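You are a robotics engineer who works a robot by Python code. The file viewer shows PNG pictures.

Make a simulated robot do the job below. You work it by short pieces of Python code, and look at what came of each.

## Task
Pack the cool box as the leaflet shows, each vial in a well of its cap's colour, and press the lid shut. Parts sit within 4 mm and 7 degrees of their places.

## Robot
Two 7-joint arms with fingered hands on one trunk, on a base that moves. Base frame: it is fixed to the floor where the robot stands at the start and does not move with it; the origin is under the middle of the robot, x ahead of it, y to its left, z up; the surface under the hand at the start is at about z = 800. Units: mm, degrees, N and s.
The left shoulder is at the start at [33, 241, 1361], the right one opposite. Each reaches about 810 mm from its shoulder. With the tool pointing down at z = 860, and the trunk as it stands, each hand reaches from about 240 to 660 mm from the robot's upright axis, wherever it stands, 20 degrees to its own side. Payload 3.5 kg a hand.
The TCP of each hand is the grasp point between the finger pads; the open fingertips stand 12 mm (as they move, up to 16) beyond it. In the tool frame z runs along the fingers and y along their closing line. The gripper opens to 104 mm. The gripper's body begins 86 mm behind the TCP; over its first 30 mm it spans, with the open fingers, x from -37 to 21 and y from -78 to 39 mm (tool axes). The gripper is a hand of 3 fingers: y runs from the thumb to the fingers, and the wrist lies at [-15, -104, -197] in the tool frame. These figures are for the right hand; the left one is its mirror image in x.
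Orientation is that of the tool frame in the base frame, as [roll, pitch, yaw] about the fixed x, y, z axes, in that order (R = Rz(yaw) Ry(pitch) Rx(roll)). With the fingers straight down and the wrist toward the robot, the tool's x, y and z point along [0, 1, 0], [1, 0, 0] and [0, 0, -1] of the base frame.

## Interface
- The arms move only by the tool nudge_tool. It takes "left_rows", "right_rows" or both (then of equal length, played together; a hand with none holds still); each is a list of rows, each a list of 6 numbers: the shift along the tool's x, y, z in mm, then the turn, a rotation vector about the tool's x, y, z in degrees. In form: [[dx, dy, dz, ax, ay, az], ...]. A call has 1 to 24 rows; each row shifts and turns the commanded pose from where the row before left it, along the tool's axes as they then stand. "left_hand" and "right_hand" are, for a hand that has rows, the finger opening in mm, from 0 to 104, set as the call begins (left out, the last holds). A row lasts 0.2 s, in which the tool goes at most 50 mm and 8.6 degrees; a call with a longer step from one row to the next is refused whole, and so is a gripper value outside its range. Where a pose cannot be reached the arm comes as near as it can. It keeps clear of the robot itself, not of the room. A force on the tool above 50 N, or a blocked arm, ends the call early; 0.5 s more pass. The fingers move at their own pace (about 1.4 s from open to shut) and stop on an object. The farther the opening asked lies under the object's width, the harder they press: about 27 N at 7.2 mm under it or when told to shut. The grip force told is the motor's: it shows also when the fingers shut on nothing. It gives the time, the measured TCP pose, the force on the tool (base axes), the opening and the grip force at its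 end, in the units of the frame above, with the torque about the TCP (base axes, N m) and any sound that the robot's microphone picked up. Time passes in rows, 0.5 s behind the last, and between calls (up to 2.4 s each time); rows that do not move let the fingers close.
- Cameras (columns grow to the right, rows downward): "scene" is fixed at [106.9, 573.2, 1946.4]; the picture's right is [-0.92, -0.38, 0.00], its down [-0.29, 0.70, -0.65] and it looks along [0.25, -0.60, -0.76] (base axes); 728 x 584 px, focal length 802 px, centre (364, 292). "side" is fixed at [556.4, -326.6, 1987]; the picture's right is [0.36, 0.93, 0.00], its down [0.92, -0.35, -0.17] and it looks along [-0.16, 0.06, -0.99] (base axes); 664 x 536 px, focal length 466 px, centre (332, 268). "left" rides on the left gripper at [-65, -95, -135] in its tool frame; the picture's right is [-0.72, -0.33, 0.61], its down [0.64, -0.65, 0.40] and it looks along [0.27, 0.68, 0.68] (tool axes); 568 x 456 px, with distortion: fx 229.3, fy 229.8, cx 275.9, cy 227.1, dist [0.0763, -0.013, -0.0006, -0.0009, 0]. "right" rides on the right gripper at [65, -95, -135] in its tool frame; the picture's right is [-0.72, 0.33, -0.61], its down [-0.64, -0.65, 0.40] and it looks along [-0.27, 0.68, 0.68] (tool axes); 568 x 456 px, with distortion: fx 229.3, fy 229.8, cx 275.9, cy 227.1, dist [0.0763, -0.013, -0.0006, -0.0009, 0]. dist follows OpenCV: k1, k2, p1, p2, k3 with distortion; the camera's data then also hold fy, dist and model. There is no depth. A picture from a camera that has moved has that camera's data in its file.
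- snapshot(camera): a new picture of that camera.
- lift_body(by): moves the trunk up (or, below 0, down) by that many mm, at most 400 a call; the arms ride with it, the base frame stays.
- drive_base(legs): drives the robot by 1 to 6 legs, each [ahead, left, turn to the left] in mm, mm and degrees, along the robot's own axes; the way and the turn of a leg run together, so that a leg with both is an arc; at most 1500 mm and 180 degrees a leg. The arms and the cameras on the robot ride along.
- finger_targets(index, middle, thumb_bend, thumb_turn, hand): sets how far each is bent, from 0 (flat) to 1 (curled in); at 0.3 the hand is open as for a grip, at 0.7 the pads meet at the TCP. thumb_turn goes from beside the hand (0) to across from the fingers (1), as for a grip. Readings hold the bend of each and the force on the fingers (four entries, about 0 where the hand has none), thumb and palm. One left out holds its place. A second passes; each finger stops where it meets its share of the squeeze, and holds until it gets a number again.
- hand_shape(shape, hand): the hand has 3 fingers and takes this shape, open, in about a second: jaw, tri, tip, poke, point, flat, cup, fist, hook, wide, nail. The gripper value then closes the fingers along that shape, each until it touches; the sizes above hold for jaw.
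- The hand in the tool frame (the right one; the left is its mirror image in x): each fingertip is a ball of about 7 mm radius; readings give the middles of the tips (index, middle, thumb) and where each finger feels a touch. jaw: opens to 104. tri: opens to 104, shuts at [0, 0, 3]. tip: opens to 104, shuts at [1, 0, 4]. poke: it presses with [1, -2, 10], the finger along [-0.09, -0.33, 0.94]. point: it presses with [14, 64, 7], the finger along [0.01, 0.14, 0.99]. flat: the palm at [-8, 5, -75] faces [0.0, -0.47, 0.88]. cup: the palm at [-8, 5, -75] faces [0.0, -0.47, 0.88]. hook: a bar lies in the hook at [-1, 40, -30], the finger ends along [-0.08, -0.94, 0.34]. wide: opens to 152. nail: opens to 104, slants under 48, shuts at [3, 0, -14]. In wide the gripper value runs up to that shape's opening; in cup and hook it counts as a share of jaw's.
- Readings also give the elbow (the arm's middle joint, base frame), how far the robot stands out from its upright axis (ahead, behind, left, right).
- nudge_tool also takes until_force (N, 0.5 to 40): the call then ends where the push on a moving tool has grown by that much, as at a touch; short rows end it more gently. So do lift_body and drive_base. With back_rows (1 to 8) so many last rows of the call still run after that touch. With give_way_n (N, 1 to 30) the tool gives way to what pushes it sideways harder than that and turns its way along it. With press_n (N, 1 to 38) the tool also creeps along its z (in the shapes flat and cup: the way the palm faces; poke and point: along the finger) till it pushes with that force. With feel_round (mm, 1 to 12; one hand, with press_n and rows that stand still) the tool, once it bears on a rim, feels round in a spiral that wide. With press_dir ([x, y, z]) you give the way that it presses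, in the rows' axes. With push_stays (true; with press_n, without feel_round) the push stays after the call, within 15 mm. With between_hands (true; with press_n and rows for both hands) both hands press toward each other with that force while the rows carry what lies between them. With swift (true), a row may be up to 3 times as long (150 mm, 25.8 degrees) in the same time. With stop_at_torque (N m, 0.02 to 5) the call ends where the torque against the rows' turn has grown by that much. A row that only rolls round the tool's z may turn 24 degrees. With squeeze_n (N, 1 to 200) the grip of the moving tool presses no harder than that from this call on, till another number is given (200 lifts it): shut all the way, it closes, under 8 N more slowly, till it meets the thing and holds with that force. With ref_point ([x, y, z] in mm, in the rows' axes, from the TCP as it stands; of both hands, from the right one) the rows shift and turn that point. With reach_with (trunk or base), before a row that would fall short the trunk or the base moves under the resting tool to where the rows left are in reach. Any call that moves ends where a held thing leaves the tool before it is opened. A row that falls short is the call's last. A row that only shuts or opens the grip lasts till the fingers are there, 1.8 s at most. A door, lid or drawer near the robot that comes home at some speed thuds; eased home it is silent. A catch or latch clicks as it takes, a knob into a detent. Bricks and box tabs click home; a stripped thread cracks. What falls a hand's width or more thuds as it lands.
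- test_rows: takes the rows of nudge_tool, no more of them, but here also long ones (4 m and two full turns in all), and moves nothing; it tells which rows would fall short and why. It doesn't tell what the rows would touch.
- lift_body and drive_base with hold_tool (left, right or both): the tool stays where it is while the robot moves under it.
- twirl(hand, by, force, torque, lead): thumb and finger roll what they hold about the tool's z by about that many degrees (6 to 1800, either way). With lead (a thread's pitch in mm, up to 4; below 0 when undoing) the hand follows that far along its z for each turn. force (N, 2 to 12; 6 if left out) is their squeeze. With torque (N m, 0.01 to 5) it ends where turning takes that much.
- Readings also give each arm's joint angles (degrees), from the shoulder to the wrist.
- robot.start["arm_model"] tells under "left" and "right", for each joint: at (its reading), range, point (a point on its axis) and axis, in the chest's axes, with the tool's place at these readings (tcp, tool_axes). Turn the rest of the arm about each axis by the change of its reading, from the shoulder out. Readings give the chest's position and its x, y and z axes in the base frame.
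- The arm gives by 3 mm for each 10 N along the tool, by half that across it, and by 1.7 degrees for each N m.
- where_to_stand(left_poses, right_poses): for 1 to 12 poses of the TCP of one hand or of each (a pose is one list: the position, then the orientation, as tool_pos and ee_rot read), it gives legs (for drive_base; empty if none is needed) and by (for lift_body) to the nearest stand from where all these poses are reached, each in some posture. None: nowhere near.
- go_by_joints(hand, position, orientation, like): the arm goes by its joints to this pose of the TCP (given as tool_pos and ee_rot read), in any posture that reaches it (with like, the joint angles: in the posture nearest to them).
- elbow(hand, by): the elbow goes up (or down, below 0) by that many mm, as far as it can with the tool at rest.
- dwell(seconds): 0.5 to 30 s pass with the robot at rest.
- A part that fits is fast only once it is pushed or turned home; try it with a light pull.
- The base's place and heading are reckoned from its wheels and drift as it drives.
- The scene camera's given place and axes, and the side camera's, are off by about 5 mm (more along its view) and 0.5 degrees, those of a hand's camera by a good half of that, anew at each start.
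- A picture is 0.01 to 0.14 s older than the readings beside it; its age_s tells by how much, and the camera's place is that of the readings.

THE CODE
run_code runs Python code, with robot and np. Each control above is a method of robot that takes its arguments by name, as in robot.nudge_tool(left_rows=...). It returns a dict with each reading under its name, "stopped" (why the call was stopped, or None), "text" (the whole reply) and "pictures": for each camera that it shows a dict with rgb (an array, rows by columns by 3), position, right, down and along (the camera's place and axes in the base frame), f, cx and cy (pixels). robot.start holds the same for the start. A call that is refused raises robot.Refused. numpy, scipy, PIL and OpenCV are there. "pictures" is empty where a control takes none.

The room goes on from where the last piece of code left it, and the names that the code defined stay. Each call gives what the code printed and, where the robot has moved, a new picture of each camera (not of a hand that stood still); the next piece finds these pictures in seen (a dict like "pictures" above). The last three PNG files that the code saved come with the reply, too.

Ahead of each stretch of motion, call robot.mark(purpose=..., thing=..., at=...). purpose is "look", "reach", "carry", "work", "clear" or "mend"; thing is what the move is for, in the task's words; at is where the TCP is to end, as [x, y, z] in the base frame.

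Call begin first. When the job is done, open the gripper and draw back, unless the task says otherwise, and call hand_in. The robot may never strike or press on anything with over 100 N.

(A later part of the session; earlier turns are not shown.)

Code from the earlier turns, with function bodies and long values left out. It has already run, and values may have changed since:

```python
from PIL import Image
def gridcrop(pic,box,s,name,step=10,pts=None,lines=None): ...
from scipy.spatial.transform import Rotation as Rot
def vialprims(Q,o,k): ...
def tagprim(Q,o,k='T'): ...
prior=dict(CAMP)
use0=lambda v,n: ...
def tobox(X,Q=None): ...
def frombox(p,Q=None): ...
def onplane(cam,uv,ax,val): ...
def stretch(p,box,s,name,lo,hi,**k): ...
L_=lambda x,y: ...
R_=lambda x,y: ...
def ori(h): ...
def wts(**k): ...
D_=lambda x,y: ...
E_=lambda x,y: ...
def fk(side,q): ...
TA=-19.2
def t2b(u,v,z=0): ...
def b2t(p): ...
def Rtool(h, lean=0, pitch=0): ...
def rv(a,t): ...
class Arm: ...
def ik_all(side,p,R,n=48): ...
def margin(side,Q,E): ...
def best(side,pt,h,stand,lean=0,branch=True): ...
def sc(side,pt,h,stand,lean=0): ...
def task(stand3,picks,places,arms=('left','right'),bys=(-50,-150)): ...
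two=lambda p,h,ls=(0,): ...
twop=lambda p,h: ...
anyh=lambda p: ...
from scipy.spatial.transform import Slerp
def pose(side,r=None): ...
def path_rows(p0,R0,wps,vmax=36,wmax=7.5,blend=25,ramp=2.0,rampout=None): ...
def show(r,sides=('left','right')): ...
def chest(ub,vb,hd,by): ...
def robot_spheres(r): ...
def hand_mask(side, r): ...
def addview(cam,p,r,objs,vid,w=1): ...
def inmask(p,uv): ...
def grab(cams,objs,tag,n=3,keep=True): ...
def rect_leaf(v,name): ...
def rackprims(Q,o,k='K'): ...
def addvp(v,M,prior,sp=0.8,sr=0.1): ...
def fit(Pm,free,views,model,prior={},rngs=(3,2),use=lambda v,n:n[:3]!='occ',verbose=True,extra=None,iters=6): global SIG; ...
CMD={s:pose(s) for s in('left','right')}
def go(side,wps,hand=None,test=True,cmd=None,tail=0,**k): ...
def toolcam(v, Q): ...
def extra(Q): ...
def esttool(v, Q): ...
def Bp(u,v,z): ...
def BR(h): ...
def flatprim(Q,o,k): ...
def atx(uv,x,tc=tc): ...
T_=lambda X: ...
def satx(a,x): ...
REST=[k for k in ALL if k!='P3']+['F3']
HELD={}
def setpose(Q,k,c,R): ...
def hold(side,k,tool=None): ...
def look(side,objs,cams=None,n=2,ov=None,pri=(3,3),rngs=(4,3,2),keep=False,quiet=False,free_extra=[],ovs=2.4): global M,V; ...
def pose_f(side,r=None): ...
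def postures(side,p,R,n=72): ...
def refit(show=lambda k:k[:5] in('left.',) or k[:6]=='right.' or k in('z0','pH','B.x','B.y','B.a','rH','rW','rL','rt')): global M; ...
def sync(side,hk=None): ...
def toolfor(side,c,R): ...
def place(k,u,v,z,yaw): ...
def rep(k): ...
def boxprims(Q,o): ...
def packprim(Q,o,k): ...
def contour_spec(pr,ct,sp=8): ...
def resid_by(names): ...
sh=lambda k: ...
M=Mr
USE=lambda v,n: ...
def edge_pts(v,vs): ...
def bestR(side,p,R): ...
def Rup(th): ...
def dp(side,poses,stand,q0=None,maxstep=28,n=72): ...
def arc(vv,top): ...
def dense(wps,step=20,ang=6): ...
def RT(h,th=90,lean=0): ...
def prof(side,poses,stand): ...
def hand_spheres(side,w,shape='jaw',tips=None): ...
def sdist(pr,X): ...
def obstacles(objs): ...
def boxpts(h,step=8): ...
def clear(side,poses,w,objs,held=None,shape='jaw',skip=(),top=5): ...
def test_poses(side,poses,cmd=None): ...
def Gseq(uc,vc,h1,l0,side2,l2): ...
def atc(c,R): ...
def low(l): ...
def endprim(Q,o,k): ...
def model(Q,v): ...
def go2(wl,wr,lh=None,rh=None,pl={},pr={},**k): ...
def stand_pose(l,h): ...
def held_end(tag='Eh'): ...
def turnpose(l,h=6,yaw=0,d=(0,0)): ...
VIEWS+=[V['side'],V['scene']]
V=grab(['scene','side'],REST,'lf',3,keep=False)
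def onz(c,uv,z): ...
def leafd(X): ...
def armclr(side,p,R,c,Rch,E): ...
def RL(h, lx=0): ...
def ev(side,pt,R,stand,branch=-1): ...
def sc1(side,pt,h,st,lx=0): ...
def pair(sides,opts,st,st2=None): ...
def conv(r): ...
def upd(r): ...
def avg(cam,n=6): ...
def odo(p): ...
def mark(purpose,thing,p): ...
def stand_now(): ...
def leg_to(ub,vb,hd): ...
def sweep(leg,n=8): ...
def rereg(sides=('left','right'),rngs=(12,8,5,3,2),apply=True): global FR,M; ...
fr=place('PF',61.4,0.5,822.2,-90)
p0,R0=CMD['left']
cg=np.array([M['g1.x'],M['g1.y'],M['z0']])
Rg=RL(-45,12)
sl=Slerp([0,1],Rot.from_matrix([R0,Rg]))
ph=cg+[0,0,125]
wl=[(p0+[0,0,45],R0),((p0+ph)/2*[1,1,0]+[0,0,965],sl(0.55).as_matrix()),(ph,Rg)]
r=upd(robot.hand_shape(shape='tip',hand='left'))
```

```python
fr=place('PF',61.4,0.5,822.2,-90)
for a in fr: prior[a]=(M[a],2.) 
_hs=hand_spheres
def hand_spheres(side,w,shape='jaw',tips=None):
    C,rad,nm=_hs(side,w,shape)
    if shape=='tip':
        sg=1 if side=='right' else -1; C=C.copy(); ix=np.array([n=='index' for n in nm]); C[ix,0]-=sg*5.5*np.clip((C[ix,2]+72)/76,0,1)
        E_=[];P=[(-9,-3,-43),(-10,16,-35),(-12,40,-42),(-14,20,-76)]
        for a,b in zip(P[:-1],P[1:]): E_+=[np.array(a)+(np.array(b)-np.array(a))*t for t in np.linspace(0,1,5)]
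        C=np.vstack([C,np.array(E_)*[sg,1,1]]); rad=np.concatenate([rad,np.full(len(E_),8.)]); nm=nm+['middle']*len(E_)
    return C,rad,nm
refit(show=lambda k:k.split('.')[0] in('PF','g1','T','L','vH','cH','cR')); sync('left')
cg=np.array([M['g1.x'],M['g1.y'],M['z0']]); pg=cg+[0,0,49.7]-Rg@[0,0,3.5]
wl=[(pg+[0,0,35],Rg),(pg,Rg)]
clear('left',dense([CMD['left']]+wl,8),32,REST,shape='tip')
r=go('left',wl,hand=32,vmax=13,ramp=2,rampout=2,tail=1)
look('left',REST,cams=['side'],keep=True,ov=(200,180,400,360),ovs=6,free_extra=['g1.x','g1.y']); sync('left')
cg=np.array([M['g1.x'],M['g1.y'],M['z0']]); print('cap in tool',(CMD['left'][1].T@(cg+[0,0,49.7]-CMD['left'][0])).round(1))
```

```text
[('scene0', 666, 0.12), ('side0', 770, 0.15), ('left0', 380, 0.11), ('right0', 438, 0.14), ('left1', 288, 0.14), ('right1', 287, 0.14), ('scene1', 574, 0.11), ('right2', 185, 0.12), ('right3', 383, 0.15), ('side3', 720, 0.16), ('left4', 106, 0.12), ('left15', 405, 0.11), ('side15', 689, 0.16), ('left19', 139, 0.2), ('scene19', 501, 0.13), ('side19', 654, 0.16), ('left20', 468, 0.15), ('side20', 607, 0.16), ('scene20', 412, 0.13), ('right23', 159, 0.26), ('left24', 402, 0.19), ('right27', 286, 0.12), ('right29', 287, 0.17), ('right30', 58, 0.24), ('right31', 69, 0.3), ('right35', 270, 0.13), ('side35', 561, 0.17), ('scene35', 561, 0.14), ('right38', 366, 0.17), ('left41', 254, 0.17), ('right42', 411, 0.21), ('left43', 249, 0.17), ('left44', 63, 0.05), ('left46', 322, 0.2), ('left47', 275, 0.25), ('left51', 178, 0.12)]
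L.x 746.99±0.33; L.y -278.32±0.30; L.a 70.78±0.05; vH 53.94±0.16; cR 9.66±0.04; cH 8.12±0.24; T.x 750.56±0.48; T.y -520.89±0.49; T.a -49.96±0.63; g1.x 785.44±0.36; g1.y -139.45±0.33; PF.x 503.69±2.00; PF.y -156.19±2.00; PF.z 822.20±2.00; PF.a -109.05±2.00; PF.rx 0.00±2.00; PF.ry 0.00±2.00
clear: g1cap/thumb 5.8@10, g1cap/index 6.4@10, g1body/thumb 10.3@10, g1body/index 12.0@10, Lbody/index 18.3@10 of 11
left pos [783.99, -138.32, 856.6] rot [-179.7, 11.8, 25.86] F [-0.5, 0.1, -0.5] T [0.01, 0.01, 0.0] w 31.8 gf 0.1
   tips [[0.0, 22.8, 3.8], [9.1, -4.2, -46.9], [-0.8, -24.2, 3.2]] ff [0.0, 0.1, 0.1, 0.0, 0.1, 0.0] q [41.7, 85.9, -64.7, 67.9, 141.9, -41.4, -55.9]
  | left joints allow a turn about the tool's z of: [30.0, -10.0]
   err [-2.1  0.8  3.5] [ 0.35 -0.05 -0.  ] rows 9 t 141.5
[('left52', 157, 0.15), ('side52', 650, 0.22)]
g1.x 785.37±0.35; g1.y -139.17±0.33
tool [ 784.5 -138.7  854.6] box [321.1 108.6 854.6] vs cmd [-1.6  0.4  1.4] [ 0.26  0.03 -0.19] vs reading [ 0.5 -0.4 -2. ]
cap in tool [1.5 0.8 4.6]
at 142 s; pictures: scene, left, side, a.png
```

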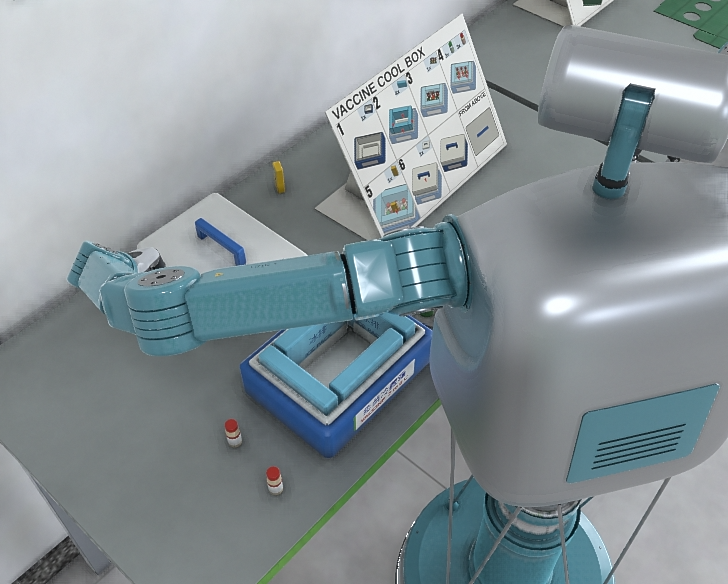

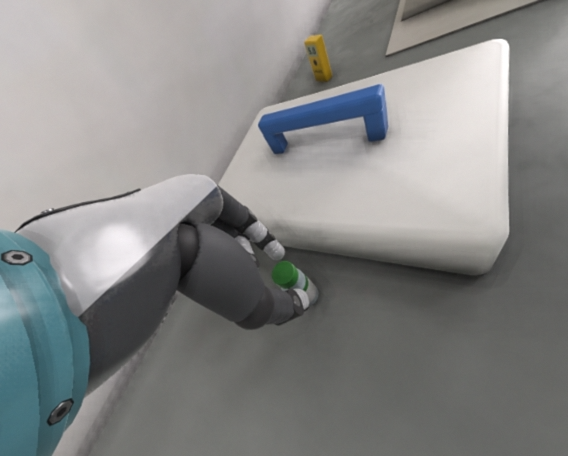

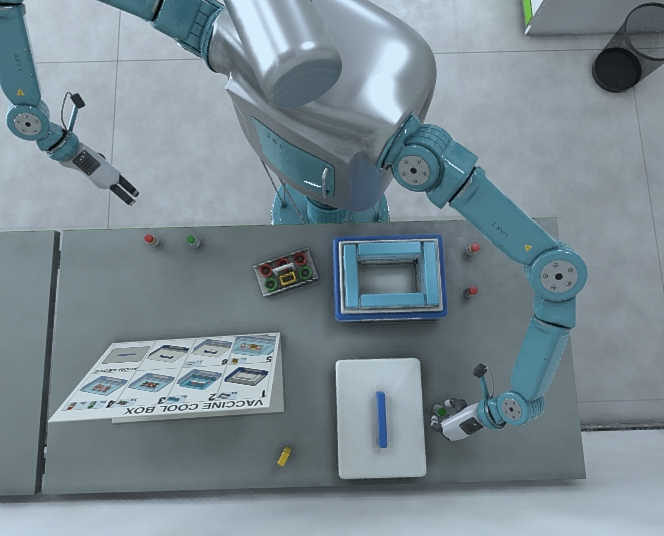

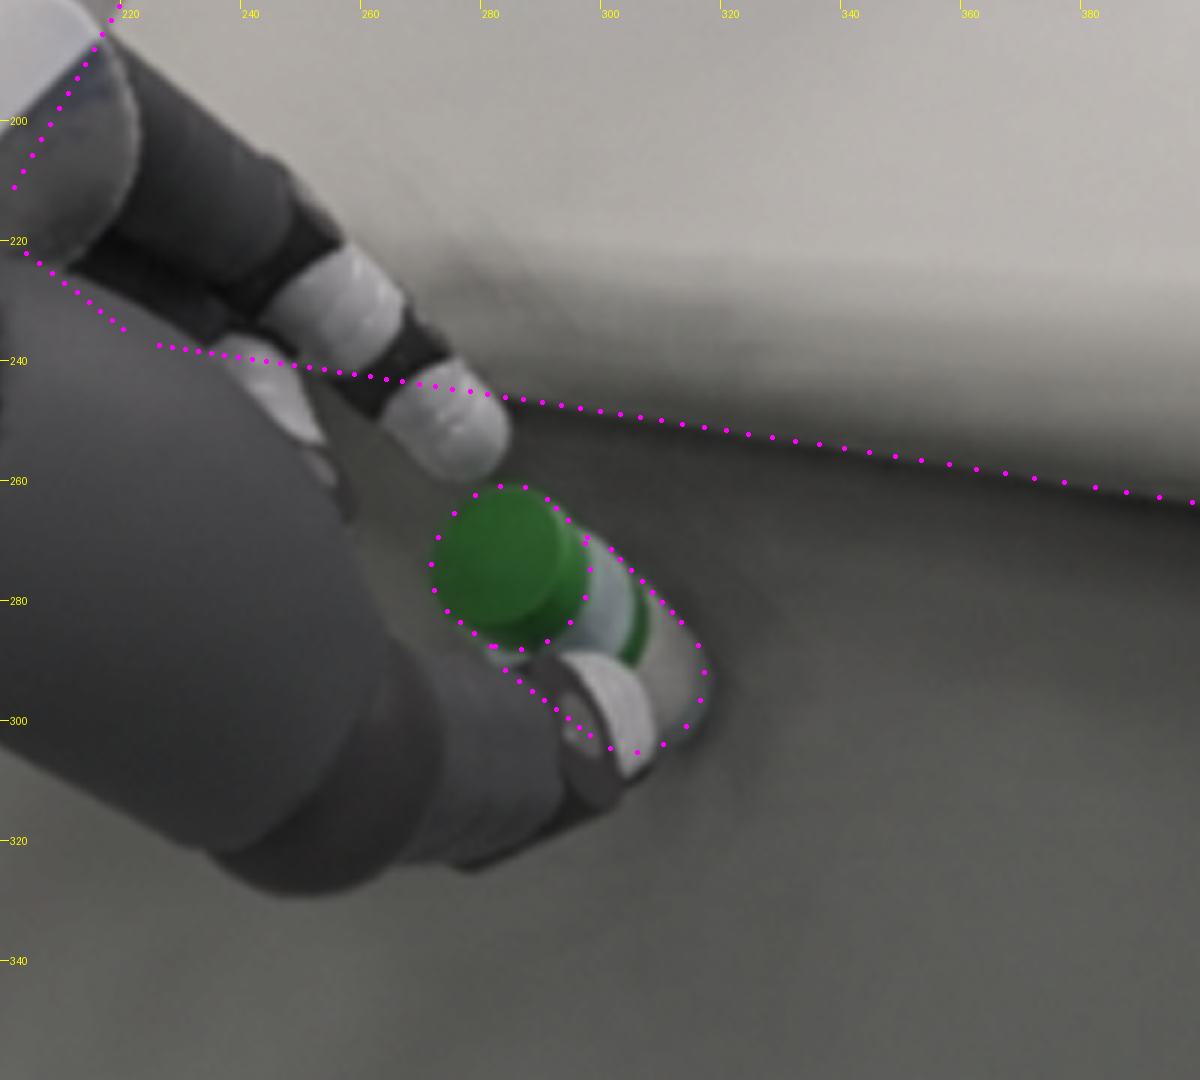

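```python
p0,R0=CMD['left']; d=R0.T@(cg+[0,0,49.7]-p0)-[-0.4,-0.6,3.6]
r=go('left',[(p0+R0@d,R0)],test=False,ramp=0)
r=go('left',[CMD['left']],hand=0,squeeze_n=8,tail=5,test=False)
hold('left','g1'); REST.remove('g1')
look('left',REST,cams=['side'],ov=(200,180,400,360),ovs=6); print(r['text'])
```

```text
left pos [788.6, -140.0, 853.5] rot [-179.7, 11.8, 25.86] F [-0.3, 0.0, 1.3] T [0.01, 0.01, -0.03] w 31.1 gf 0.0
   tips [[0.0, 22.8, 3.8], [9.1, -4.2, -46.9], [-0.8, -24.2, 3.2]] ff [0.0, 0.0, 0.0, 0.0, 0.0, 0.0] q [42.1, 85.1, -64.5, 66.7, 141.4, -42.0, -55.8]
  | left joints allow a turn about the tool's z of: [30.0, -10.0]
   err [ 1.9 -0.8  0.3] [ 0.09 -0.09  0.19] rows 1 t 142.0
left pos [788.3, -140.1, 853.4] rot [-179.7, 11.8, 25.86] F [-0.4, 0.4, -0.4] T [-0.02, -0.01, -0.01] w 14.8 gf 8.4
   tips [[0.0, 12.7, 4.3], [8.6, -2.9, -58.1], [0.3, -16.2, 2.4]] ff [7.4, 0.0, 0.0, 0.0, 7.3, 0.0] q [42.0, 85.1, -64.5, 66.8, 141.4, -42.0, -55.8]
  | left joints allow a turn about the tool's z of: [30.0, -10.0]
   err [ 1.6 -0.9  0.2] [ 0.09 -0.09  0.19] rows 6 t 144.4
[('left53', 156, 0.12), ('side53', 641, 0.22)]

held in tool [ 9.9 -0.6 51.6] box frame [322.9 108.4 801.4] yaw 19.25 tilt 0.55 -0.89 sig [np.float64(0.78), np.float64(0.86), np.float64(1.97), np.float64(2.98), np.float64(1.42), np.float64(1.14)]
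tool [ 787.4 -139.9  853.9] box [324.2 108.4 853.9] vs cmd [ 0.7 -0.6  0.8] [ 0.1   0.01 -0.01] vs reading [-0.9  0.2  0.5]
clock: 144.4
left_tool_pos: [786.4, -142.8, 853.4]
left_ee_rot: [-179.7, 11.8, 25.6]
left_wrist_force: [-0.4, 0.4, -0.4]
left_mean force: [-0.02, 0.01, 0.0]
left_ft_torque: [-0.02, -0.01, -0.01]
left_grip_width: 14.8
left_finger_force: 8.4
left_shape: tip
left_bend: [0.64, 1.0, 0.63, 1.0]
left_finger forces: [7.4, 0.0, 0.0, 0.0, 7.3, 0.0]
left_fingertips: [[0.0, 12.7, 4.3], [8.6, -2.9, -58.1], [0.3, -16.2, 2.4]]
left_touch: [[-0.3, 9.5, 3.7], -, [0.0, -10.9, 3.4]]
left_joint angles: [42.0, 85.1, -64.5, 66.8, 141.4, -42.0, -55.8]
left_elbow: [568.3, 81.5, 1172.8]
right_tool_pos: [54.7, -634.9, 999.9]
right_ee_rot: [179.8, -0.3, 116.3]
right_wrist_force: [0.8, 0.4, 0.1]
right_mean force: [-0.12, 0.01, -0.23]
right_ft_torque: [0.01, 0.01, -0.01]
right_grip_width: 48.7
right_finger_force: 0.2
right_shape: jaw
right_bend: [0.51, 0.51, 0.52, 1.0]
right_finger forces: [0.0, 0.1, 0.0, 0.0, 0.1, 0.0]
right_fingertips: [[5.9, 32.1, 5.7], [-10.7, 32.6, 3.9], [-0.6, -32.6, 3.7]]
right_joint angles: [-19.0, 134.9, -5.0, 115.8, -1.6, 37.9, 76.0]
right_elbow: [-192.5, -563.8, 1383.9]
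left joints allow a turn about the tool's z of: [30.0, -10.0]
trunk travel left (down, up): [-306.0, 448.0]
robot x, y, heading: [71.7, -153.5, -54.2]
stands out: [463.0, 240.0, 713.0, 528.0]
chest position: [97.9, -186.1, 1211.4]
chest axes: [[0.5834, -0.8028, -0.1229], [0.809, 0.5879, 0.0], [0.0723, -0.0994, 0.9924]]
at 144 s; pictures: scene, left, side, a.png
```

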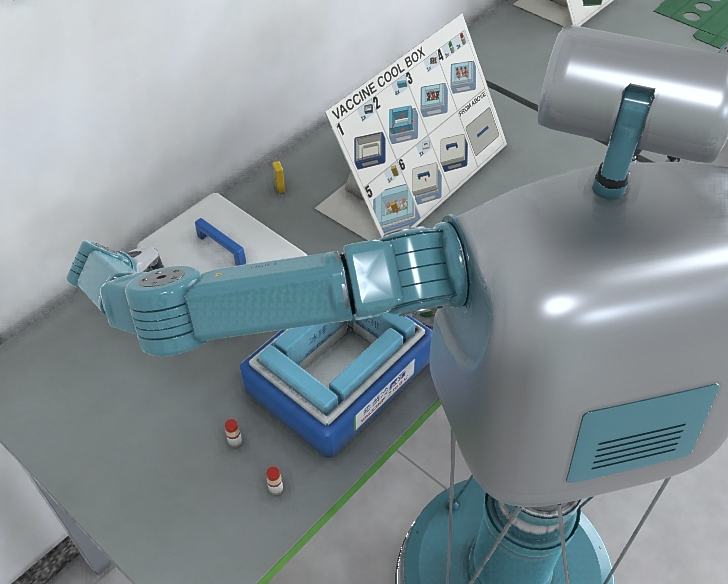

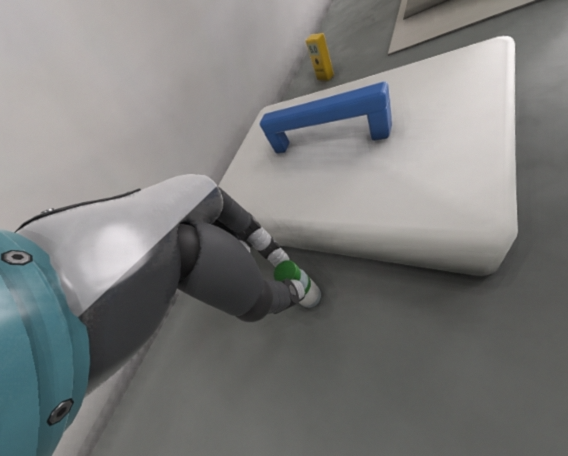

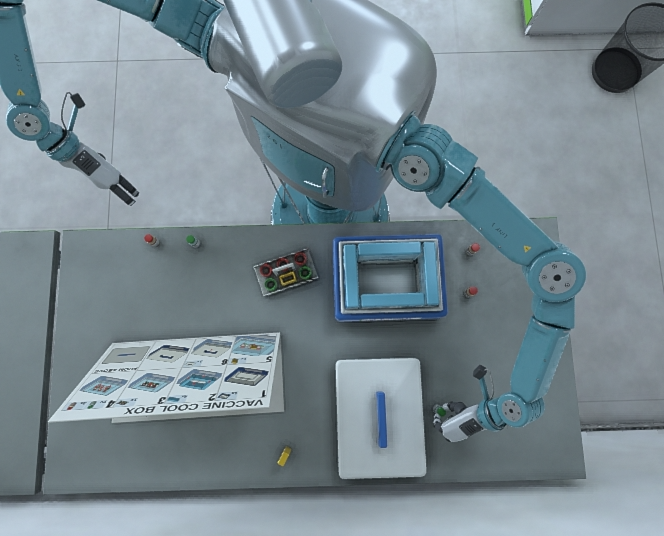

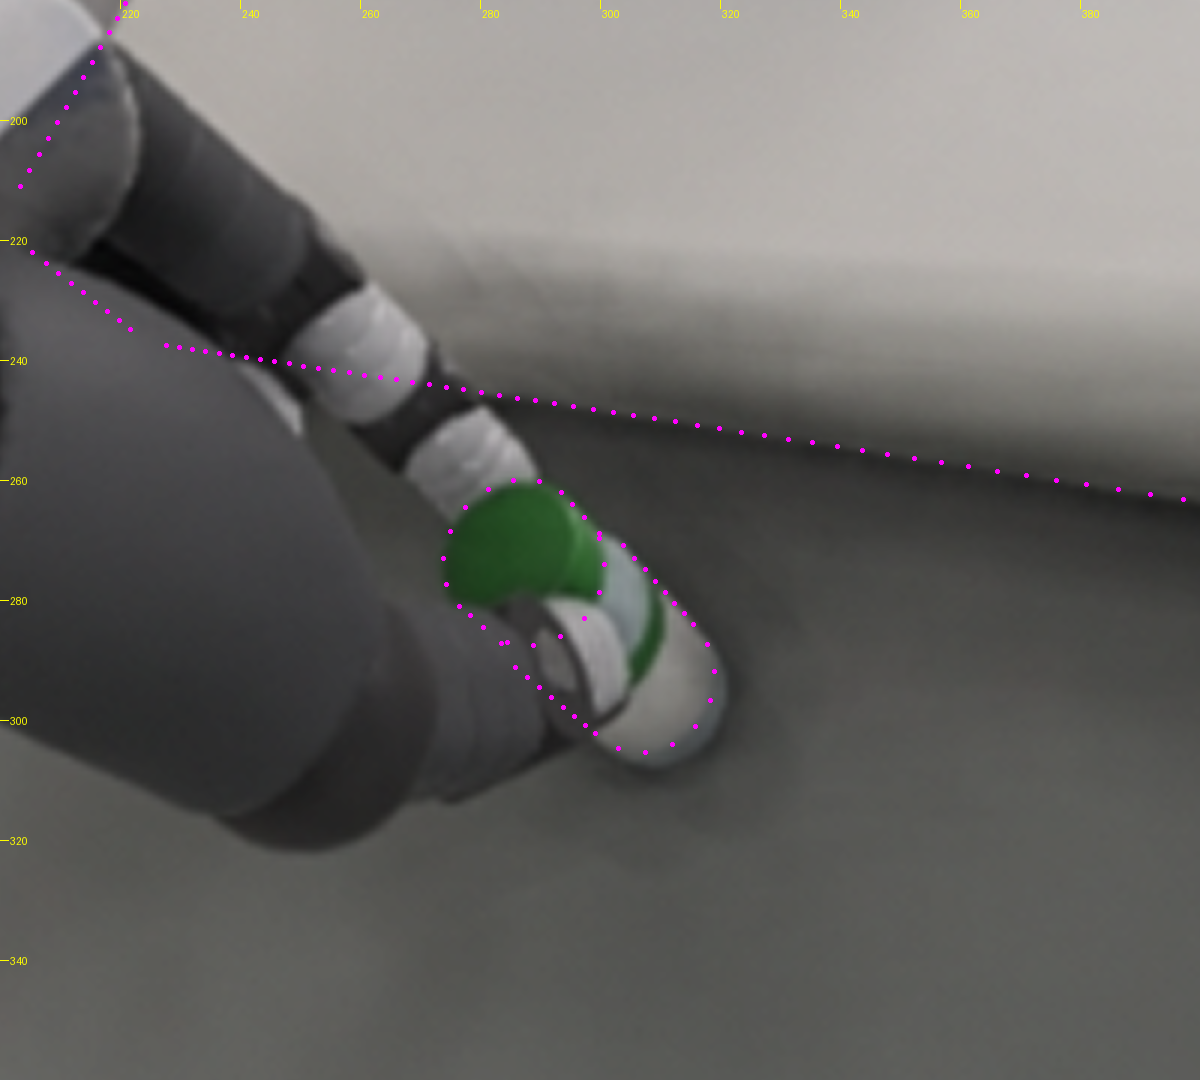

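```python
WELL={'NL':(-19,45.8),'FL':(19,45.8),'FM':(19,0),'FR':(19,-45.8),'NR':(-19,-45.8)}
bc=b2t(Bp(0,0,0))
def wpt(w,z): return (bc[0]+WELL[w][0],bc[1]+WELL[w][1],z)
def evs(side,pt,h,lx,st): 
    m,L,cl,q=ev(side,pt,RL(h,lx),st); return int(min(m,cl,585-L))
for st in [(ub,vb,hd,by) for by in(-150,-80) for ub in(30,70,110) for vb,hd in((-40,0),(0,0),(-60,8),(-20,8),(20,-8))]:
    L_=[evs('left',wpt('NL',885),-127,12,st),evs('left',wpt('FL',885),-53,-12,st),evs('left',wpt('FM',885),-90,0,st),evs('left',(395,238,850),-70,0,st),evs('left',(503,224,850),-53,-12,st)]
    R_=[evs('right',wpt('FR',885),53,12,st),evs('right',wpt('NR',885),127,-12,st),evs('right',(348,-577,850),30,12,st),evs('right',(354,-472,850),45,-12,st)]
    K_=[evs('right',(437,-239,880),197,0,st),evs('right',(437,-239,1000),197,0,st),evs('right',(465,17,1000),0,0,st),evs('right',(465,17,900),0,0,st)]
    print(st,L_,R_,K_,min(L_+R_+K_))
```

```text
(30, -40, 0, -150) [39, 24, 49, 27, 33] [34, 31, 38, 41] [23, 19, 26, 26] 19
(30, 0, 0, -150) [39, 27, 51, 24, 31] [30, 38, 42, 41] [23, 16, 29, 31] 16
(30, -60, 8, -150) [34, 31, 48, 35, 42] [29, 41, 33, 34] [25, 20, 29, 29] 20
(30, -20, 8, -150) [32, 33, 42, 32, 39] [24, 41, 36, 34] [25, 16, 25, 29] 16
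(30, 20, -8, -150) [42, 20, 43, 17, 23] [36, 27, 53, 47] [17, 13, 29, 28] 13
(70, -40, 0, -150) [41, 16, 38, 20, 24] [26, 36, 34, 35] [27, 21, 24, 23] 16
(70, 0, 0, -150) [43, 18, 41, 16, 22] [21, 42, 38, 35] [23, 19, 22, 26] 16
(70, -60, 8, -150) [37, 22, 46, 27, 32] [21, 45, 30, 28] [28, 21, 26, 25] 21
(70, -20, 8, -150) [38, 24, 47, 23, 30] [16, 46, 35, 28] [24, 19, 19, 23] 16
(70, 20, -8, -150) [46, 13, 34, 10, 15] [27, 33, 46, 47] [22, 18, 26, 26] 10
(110, -40, 0, -150) [43, 8, 29, 13, 16] [19, 39, 32, 29] [25, 23, 21, 19] 8
(110, 0, 0, -150) [46, 11, 31, 9, 14] [14, 46, 36, 29] [26, 21, 16, 21] 9
(110, -60, 8, -150) [41, 14, 36, 20, 24] [15, 47, 28, 25] [28, 24, 21, 22] 14
(110, -20, 8, -150) [42, 16, 38, 16, 22] [10, 42, 31, 24] [26, 21, 13, 18] 10
(110, 20, -8, -150) [38, 6, 25, 3, 8] [19, 38, 42, 41] [26, 20, 19, 23] 3
(30, -40, 0, -80) [39, 35, 53, 39, 45] [44, 24, 46, 52] [21, 21, 26, 27] 21
(30, 0, 0, -80) [37, 38, 47, 36, 44] [41, 32, 48, 51] [19, 19, 31, 32] 19
(30, -60, 8, -80) [31, 42, 44, 48, 55] [40, 35, 41, 39] [27, 22, 29, 29] 22
(30, -20, 8, -80) [25, 44, 38, 44, 52] [35, 42, 41, 39] [25, 20, 30, 32] 20
(30, 20, -8, -80) [43, 31, 55, 29, 36] [45, 17, 60, 50] [12, 14, 29, 30] 12
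(70, -40, 0, -80) [44, 27, 49, 32, 37] [37, 31, 43, 43] [27, 23, 24, 25] 23
(70, 0, 0, -80) [43, 29, 51, 29, 35] [32, 38, 44, 42] [26, 23, 27, 29] 23
(70, -60, 8, -80) [38, 33, 49, 40, 45] [32, 40, 40, 34] [31, 24, 25, 26] 24
(70, -20, 8, -80) [34, 35, 43, 36, 43] [27, 47, 40, 34] [27, 24, 23, 28] 23
(70, 20, -8, -80) [47, 24, 45, 22, 28] [38, 28, 53, 51] [20, 20, 28, 30] 20
(110, -40, 0, -80) [45, 19, 40, 25, 29] [30, 36, 41, 38] [28, 26, 22, 22] 19
(110, 0, 0, -80) [45, 22, 42, 22, 27] [25, 42, 41, 37] [29, 22, 20, 26] 20
(110, -60, 8, -80) [42, 25, 47, 32, 37] [26, 43, 34, 31] [29, 28, 23, 22] 22
(110, -20, 8, -80) [39, 27, 47, 29, 34] [21, 50, 36, 31] [29, 23, 18, 23] 18
(110, 20, -8, -80) [50, 17, 36, 16, 21] [30, 34, 47, 52] [25, 21, 23, 27] 16
at 144 s; pictures: none, as the robot has not moved
```

```python
p0,R0=CMD['left']; Wst=(45,-55,7,-150)
pw=t2b(515,200,995); Rw=RL(-100,12)
print(ev('left',(515,200,995),Rw,Wst), ev('left',(515,200,995),Rw,(120,-121,-34.7,-150)))
wl=[(p0+[0,0,50],R0),(p0+t2b(-50,15,110),RL(-55,12)),(pw,Rw)]
mark('carry','green vial',pw)
r=go('left',wl,vmax=28,wmax=6,ramp=2.5)
look('left',REST,cams=['side','scene'],ov=True)
leg=leg_to(*Wst[:3]); print(leg); sweep(leg)
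```

```text
(28, 520, 329, array([ 101.,   35., -102.,   65.,  136.,  -86.,  -78.])) (9, 377, 273, array([ 161.,   36.,  107.,  111., -151.,  -70., -162.]))
left pos [552.59, 17.55, 995.3] rot [179.7, 12.1, -29.04] F [-0.2, 0.6, -0.2] T [0.01, 0.02, 0.02] w 14.8 gf 7.4
   tips [[0.0, 12.7, 4.3], [8.7, -1.5, -59.5], [0.3, -16.2, 2.4]] ff [7.3, 0.0, 0.0, 0.0, 7.2, 0.0] q [57.0, 129.1, -82.5, 111.1, 146.1, -72.8, -99.1]
  | left joints allow a turn about the tool's z of: [120.0, -50.0]
   err [ 0.5 -2.   0.3] [-0.21  0.23  0.22] rows 16 t 148.1
[('left54', 366, 0.31), ('side54', 626, 0.21), ('scene54', 214, 0.1)]

held in tool [ 9.  -3.6 51.1] box frame [ 48.9 183.9 941.8] yaw -35.32 tilt -0.06 0.15 sig [np.float64(0.48), np.float64(1.21), np.float64(2.51), np.float64(2.99), np.float64(1.64), np.float64(1.42)]
tool [551.9  17.7 993.7] box [ 50.1 180.6 993.7] vs cmd [-0.2 -1.8 -1.3] [-0.47  0.21  0.16] vs reading [-0.7  0.2 -1.6]
[-90.79613124101736, 47.342586012115135, 41.74363478796866]
left ends [128. 447. 995.] leaflet 364 elbow [ -83.  425. 1321.] 604
clear: PL/middle 124.1@0, wally1/middle 125.6@0 of 8
right ends [ 459. -302. 1000.] leaflet 193 elbow [ 277. -484. 1384.] 498
clear: Kbar/index 103.7@7, Kbar/middle 105.9@7 of 8
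base [[114.0, -110.0], [106.0, -100.0], [98.0, -90.0], [89.0, -81.0], [79.0, -73.0], [68.0, -66.0], [57.0, -60.0], [45.0, -55.0]]
at 148 s; pictures: scene, left, side, a.png
```

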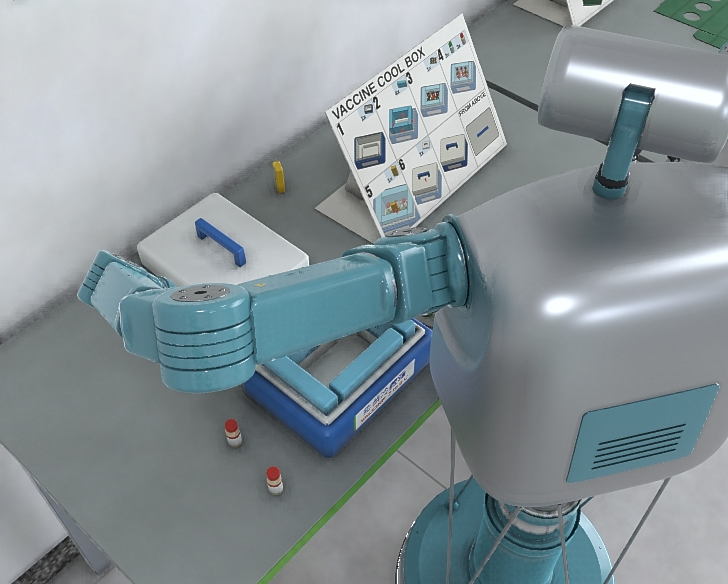

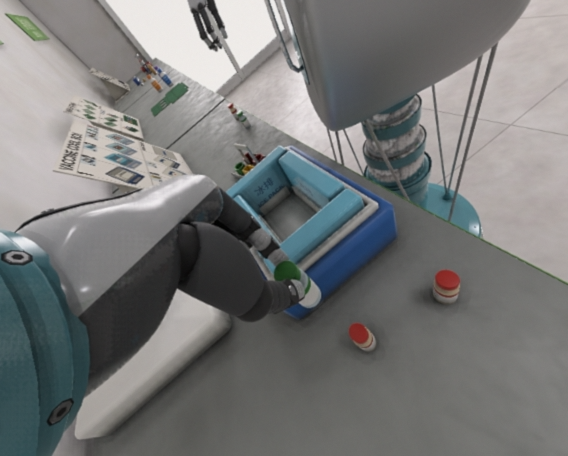

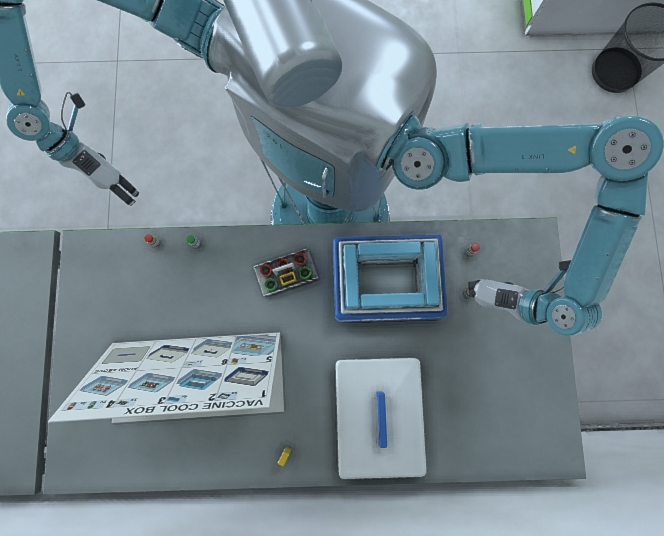

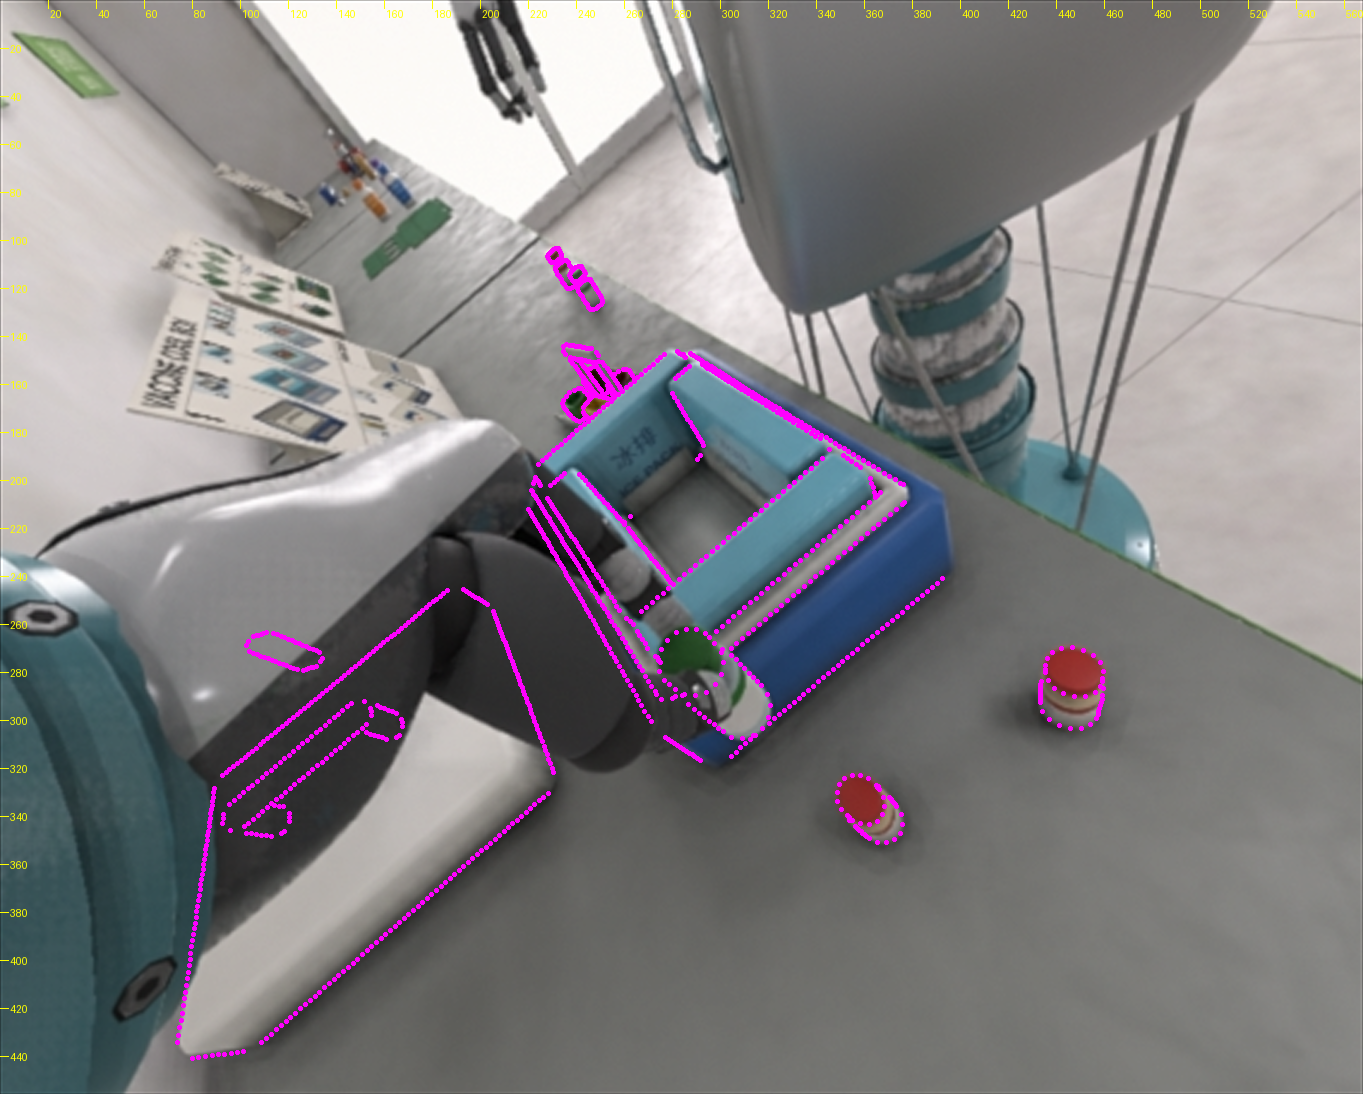

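```python
mark('reach','vial rack',t2b(459,-302,1000))
r=upd(robot.drive_base(legs=[leg],hold_tool='left')); show(r); print(b2t(stand_now()[0]).round(1),stand_now()[1]-TA,r['clock'])
for s in('left','right'): CMD[s]=pose(s); print(b2t(CMD[s][0]).round(1))
rereg()
```

```text
left pos [551.87, 22.14, 995.4] rot [-179.9, 12.0, -27.94] F [0.0, -0.6, -0.6] T [-0.01, -0.01, 0.0] w 13.6 gf 7.8
   tips [[0.0, 12.7, 4.3], [8.7, -1.5, -59.5], [0.3, -16.2, 2.4]] ff [7.2, 0.0, 0.0, 0.1, 7.2, 0.0] q [77.7, 30.0, -56.0, 64.4, 103.6, -103.9, -66.6]
right pos [341.1, -431.8, 997.8] rot [179.7, -0.2, 159.06] F [0.6, 0.2, 1.1] T [0.0, -0.03, 0.01] w 48.7 gf 0.0
   tips [[5.9, 32.1, 5.7], [-10.7, 32.6, 3.9], [-0.6, -32.6, 3.7]] ff [0.0, 0.1, 0.0, 0.1, 0.0, 0.0] q [-19.0, 134.9, -5.0, 115.8, -1.6, 37.9, 76.0]
[ 41.9 -54.8   0. ] 8.056365212031347 154.7
[513.9 202.4 995.4]
[ 464.1 -295.6  997.8]
[('left55', 355, 0.34)]
left55.x -3.45±0.79; left55.y 3.36±0.60; left55.z 1.14±0.31; left55.a 0.78±0.07; left55.b 0.17±0.12; left55.c -0.13±0.11
left est-read [ 1.9 -3.6 -1.7] [-0.21  0.58 -0.5 ]
[('right56', 295, 0.16)]
right56.x -2.93±0.92; right56.y -1.08±0.88; right56.z -3.47±0.52; right56.a -0.38±0.12; right56.b 0.10±0.13; right56.c 0.21±0.10
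right est-read [-2.8 -3.2  2.1] [-0.33  0.01 -0.37]
shift [ 0.69  0.03 -0.46] res [-0.5 -0.7  0.2  0.5  0.7 -0.5]
stand [ 42.6 -54.5   0. ] 7.59
at 155 s; pictures: scene, right, left, side, a.png, b.png
```

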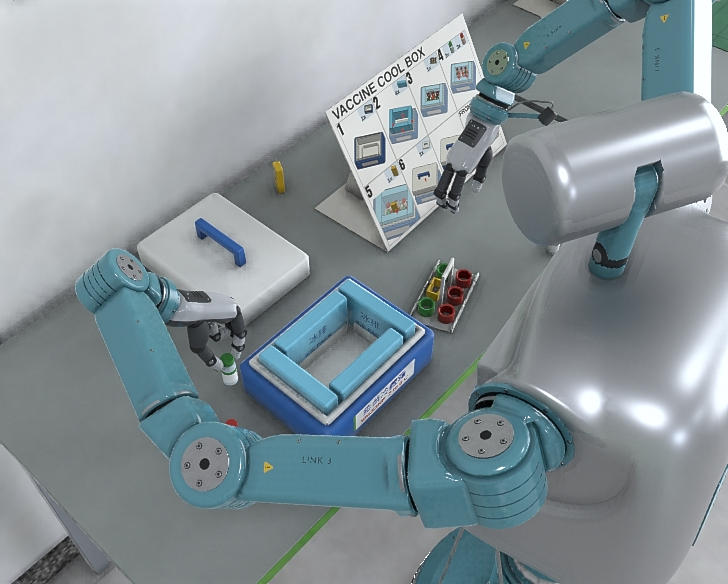

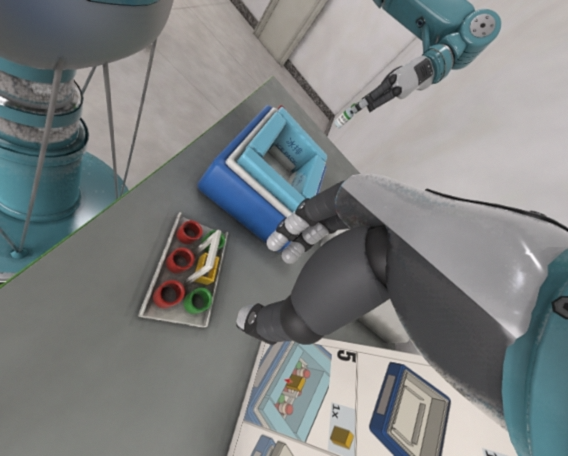

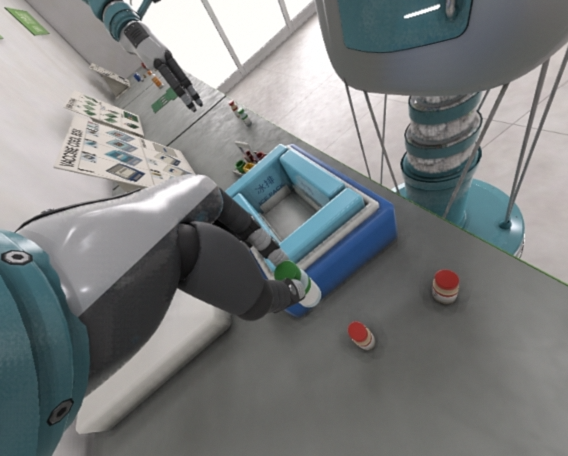

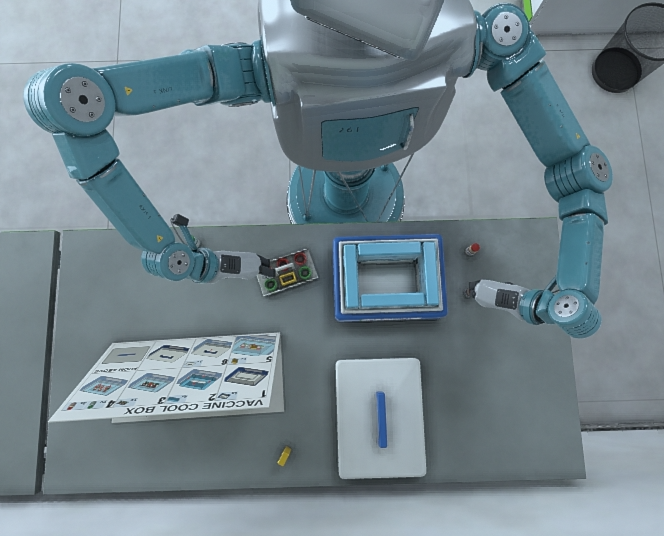

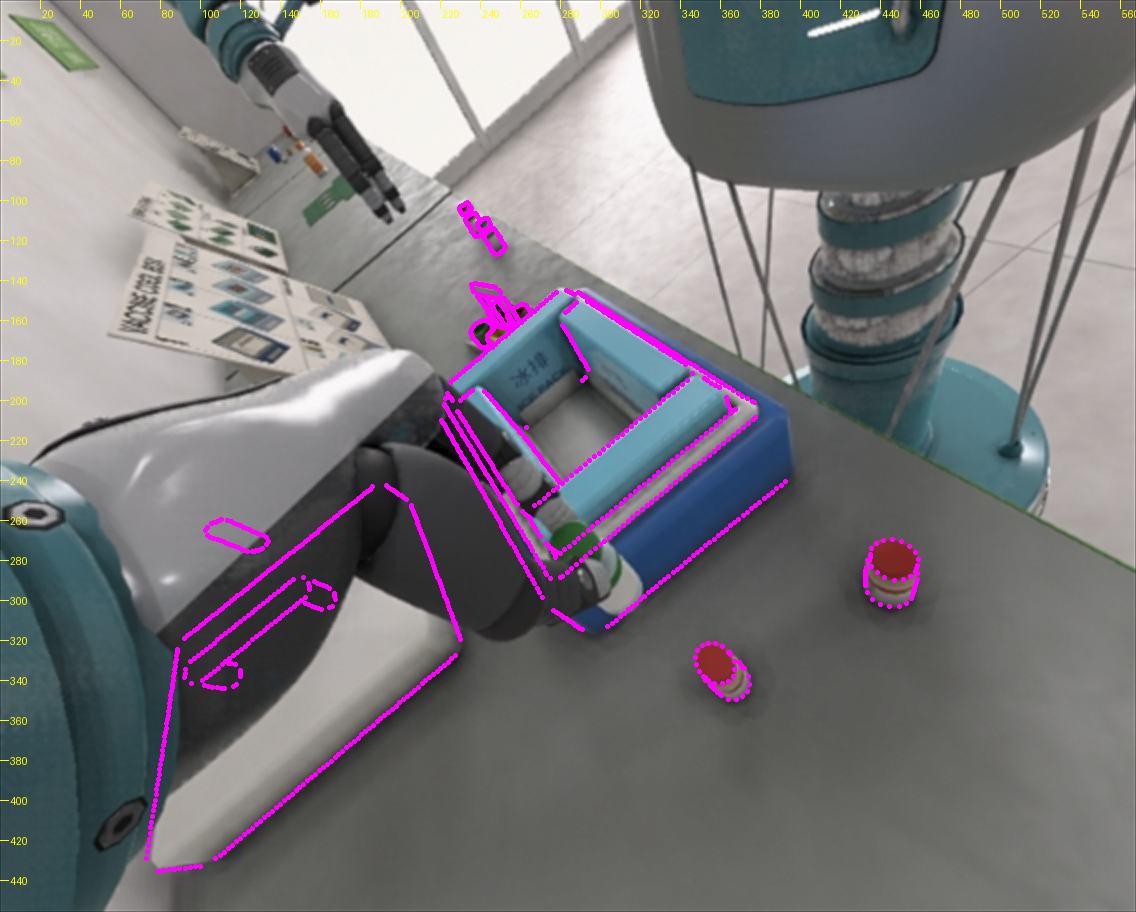

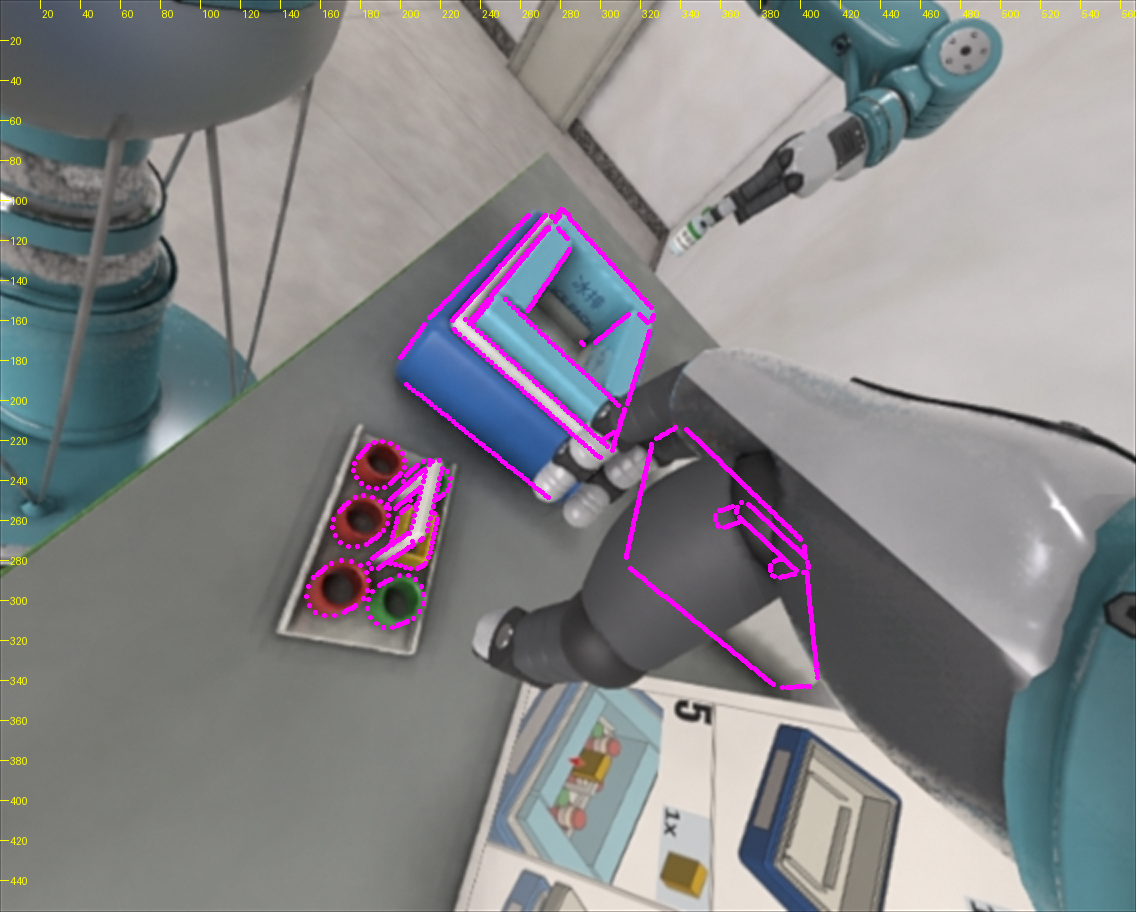

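```python
fr=['PF.'+a for a in('x','y','z','a','rx','ry')]
look('right',REST,cams=['side','scene'],keep=True,free_extra=fr); VIEWS.append(V['scene']); VIEWS.append(V['side']); rep('PF'); VR=V['right']
refit(show=lambda k:k.split('.')[0] in('PF','PN','PL','PR','K','B')); sync('right')
for k in('PN','PF','PL','PR'): rep(k)
p=avg('right',8)
Image.fromarray(p['rgb'][335:456,225:460]).resize((235*6,121*6),Image.BICUBIC).rotate(90,expand=True).save('a.png')
gridcrop(p,(125,200,245,340),9,'b.png')
gridcrop(avg('scene',8),(320,10,520,260),5,'c.png',50)
```

```text
[('right57', 299, 0.17), ('side57', 531, 0.21), ('scene57', 410, 0.17)]
PF.x 503.18±0.76; PF.y -155.53±0.78; PF.z 824.32±0.60; PF.a -109.44±0.31; PF.rx 0.08±0.68; PF.ry -1.01±0.65
tool [ 338.8 -435.2  999.1] box [  -3.5 -317.1  999.1] vs cmd [-0.1 -0.8  1.3] [-0.18  0.07  0.14] vs reading [-0.1 -0.8  1.3]
PF box [ 60.7   0.9 824.3] yaw -90.39 tilt 0.08 -1.01
[('scene0', 667, 0.12), ('side0', 769, 0.15), ('left0', 381, 0.11), ('right0', 438, 0.14), ('left1', 288, 0.13), ('right1', 288, 0.15), ('scene1', 577, 0.11), ('right2', 185, 0.13), ('right3', 383, 0.15), ('side3', 720, 0.16), ('left4', 106, 0.13), ('left15', 406, 0.11), ('side15', 689, 0.16), ('left19', 138, 0.19), ('scene19', 502, 0.13), ('side19', 652, 0.16), ('left20', 469, 0.15), ('side20', 607, 0.16), ('scene20', 413, 0.13), ('right23', 160, 0.26), ('left24', 402, 0.19), ('right27', 286, 0.12), ('right29', 286, 0.16), ('right30', 58, 0.24), ('right31', 69, 0.3), ('right35', 272, 0.14), ('side35', 561, 0.17), ('scene35', 563, 0.14), ('right38', 362, 0.17), ('left41', 254, 0.17), ('right42', 411, 0.21), ('left43', 247, 0.17), ('left44', 63, 0.05), ('left46', 321, 0.2), ('left47', 274, 0.24), ('left51', 178, 0.11), ('left52', 157, 0.13), ('right57', 300, 0.17),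 ('scene57', 419, 0.16), ('side57', 534, 0.21)]
B.x 445.60±0.21; B.y -136.54±0.21; B.a -19.05±0.04; K.x 335.03±0.24; K.y -369.54±0.22; K.a -1.70±0.06; PN.x 387.03±0.44; PN.y -116.29±0.36; PN.z 821.86±0.34; PN.a -108.95±0.09; PN.rx 0.07±0.31; PN.ry -0.22±0.24; PL.x 476.25±0.42; PL.y -46.51±0.68; PL.z 822.27±0.34; PL.a -19.22±0.09; PL.rx 0.47±0.50; PL.ry -0.07±0.23; PR.x 415.80±0.53; PR.y -224.46±0.99; PR.z 822.34±0.34; PR.a 160.98±0.25; PR.rx -0.94±0.83; PR.ry 0.33±0.28; PF.x 503.19±0.78; PF.y -155.48±0.80; PF.z 824.22±0.66; PF.a -109.43±0.31; PF.rx 0.05±0.69; PF.ry -0.99±0.65
PN box [-62.    0.  821.9] yaw -89.90 tilt 0.07 -0.22
PF box [ 60.6   0.9 824.2] yaw -90.38 tilt 0.05 -0.99
PL box [-4.000e-01  9.510e+01  8.223e+02] yaw -0.17 tilt 0.47 -0.07
PR box [ 5.000e-01 -9.280e+01  8.223e+02] yaw 180.03 tilt -0.94 0.33
at 155 s; pictures: a.png, b.png, c.png
```

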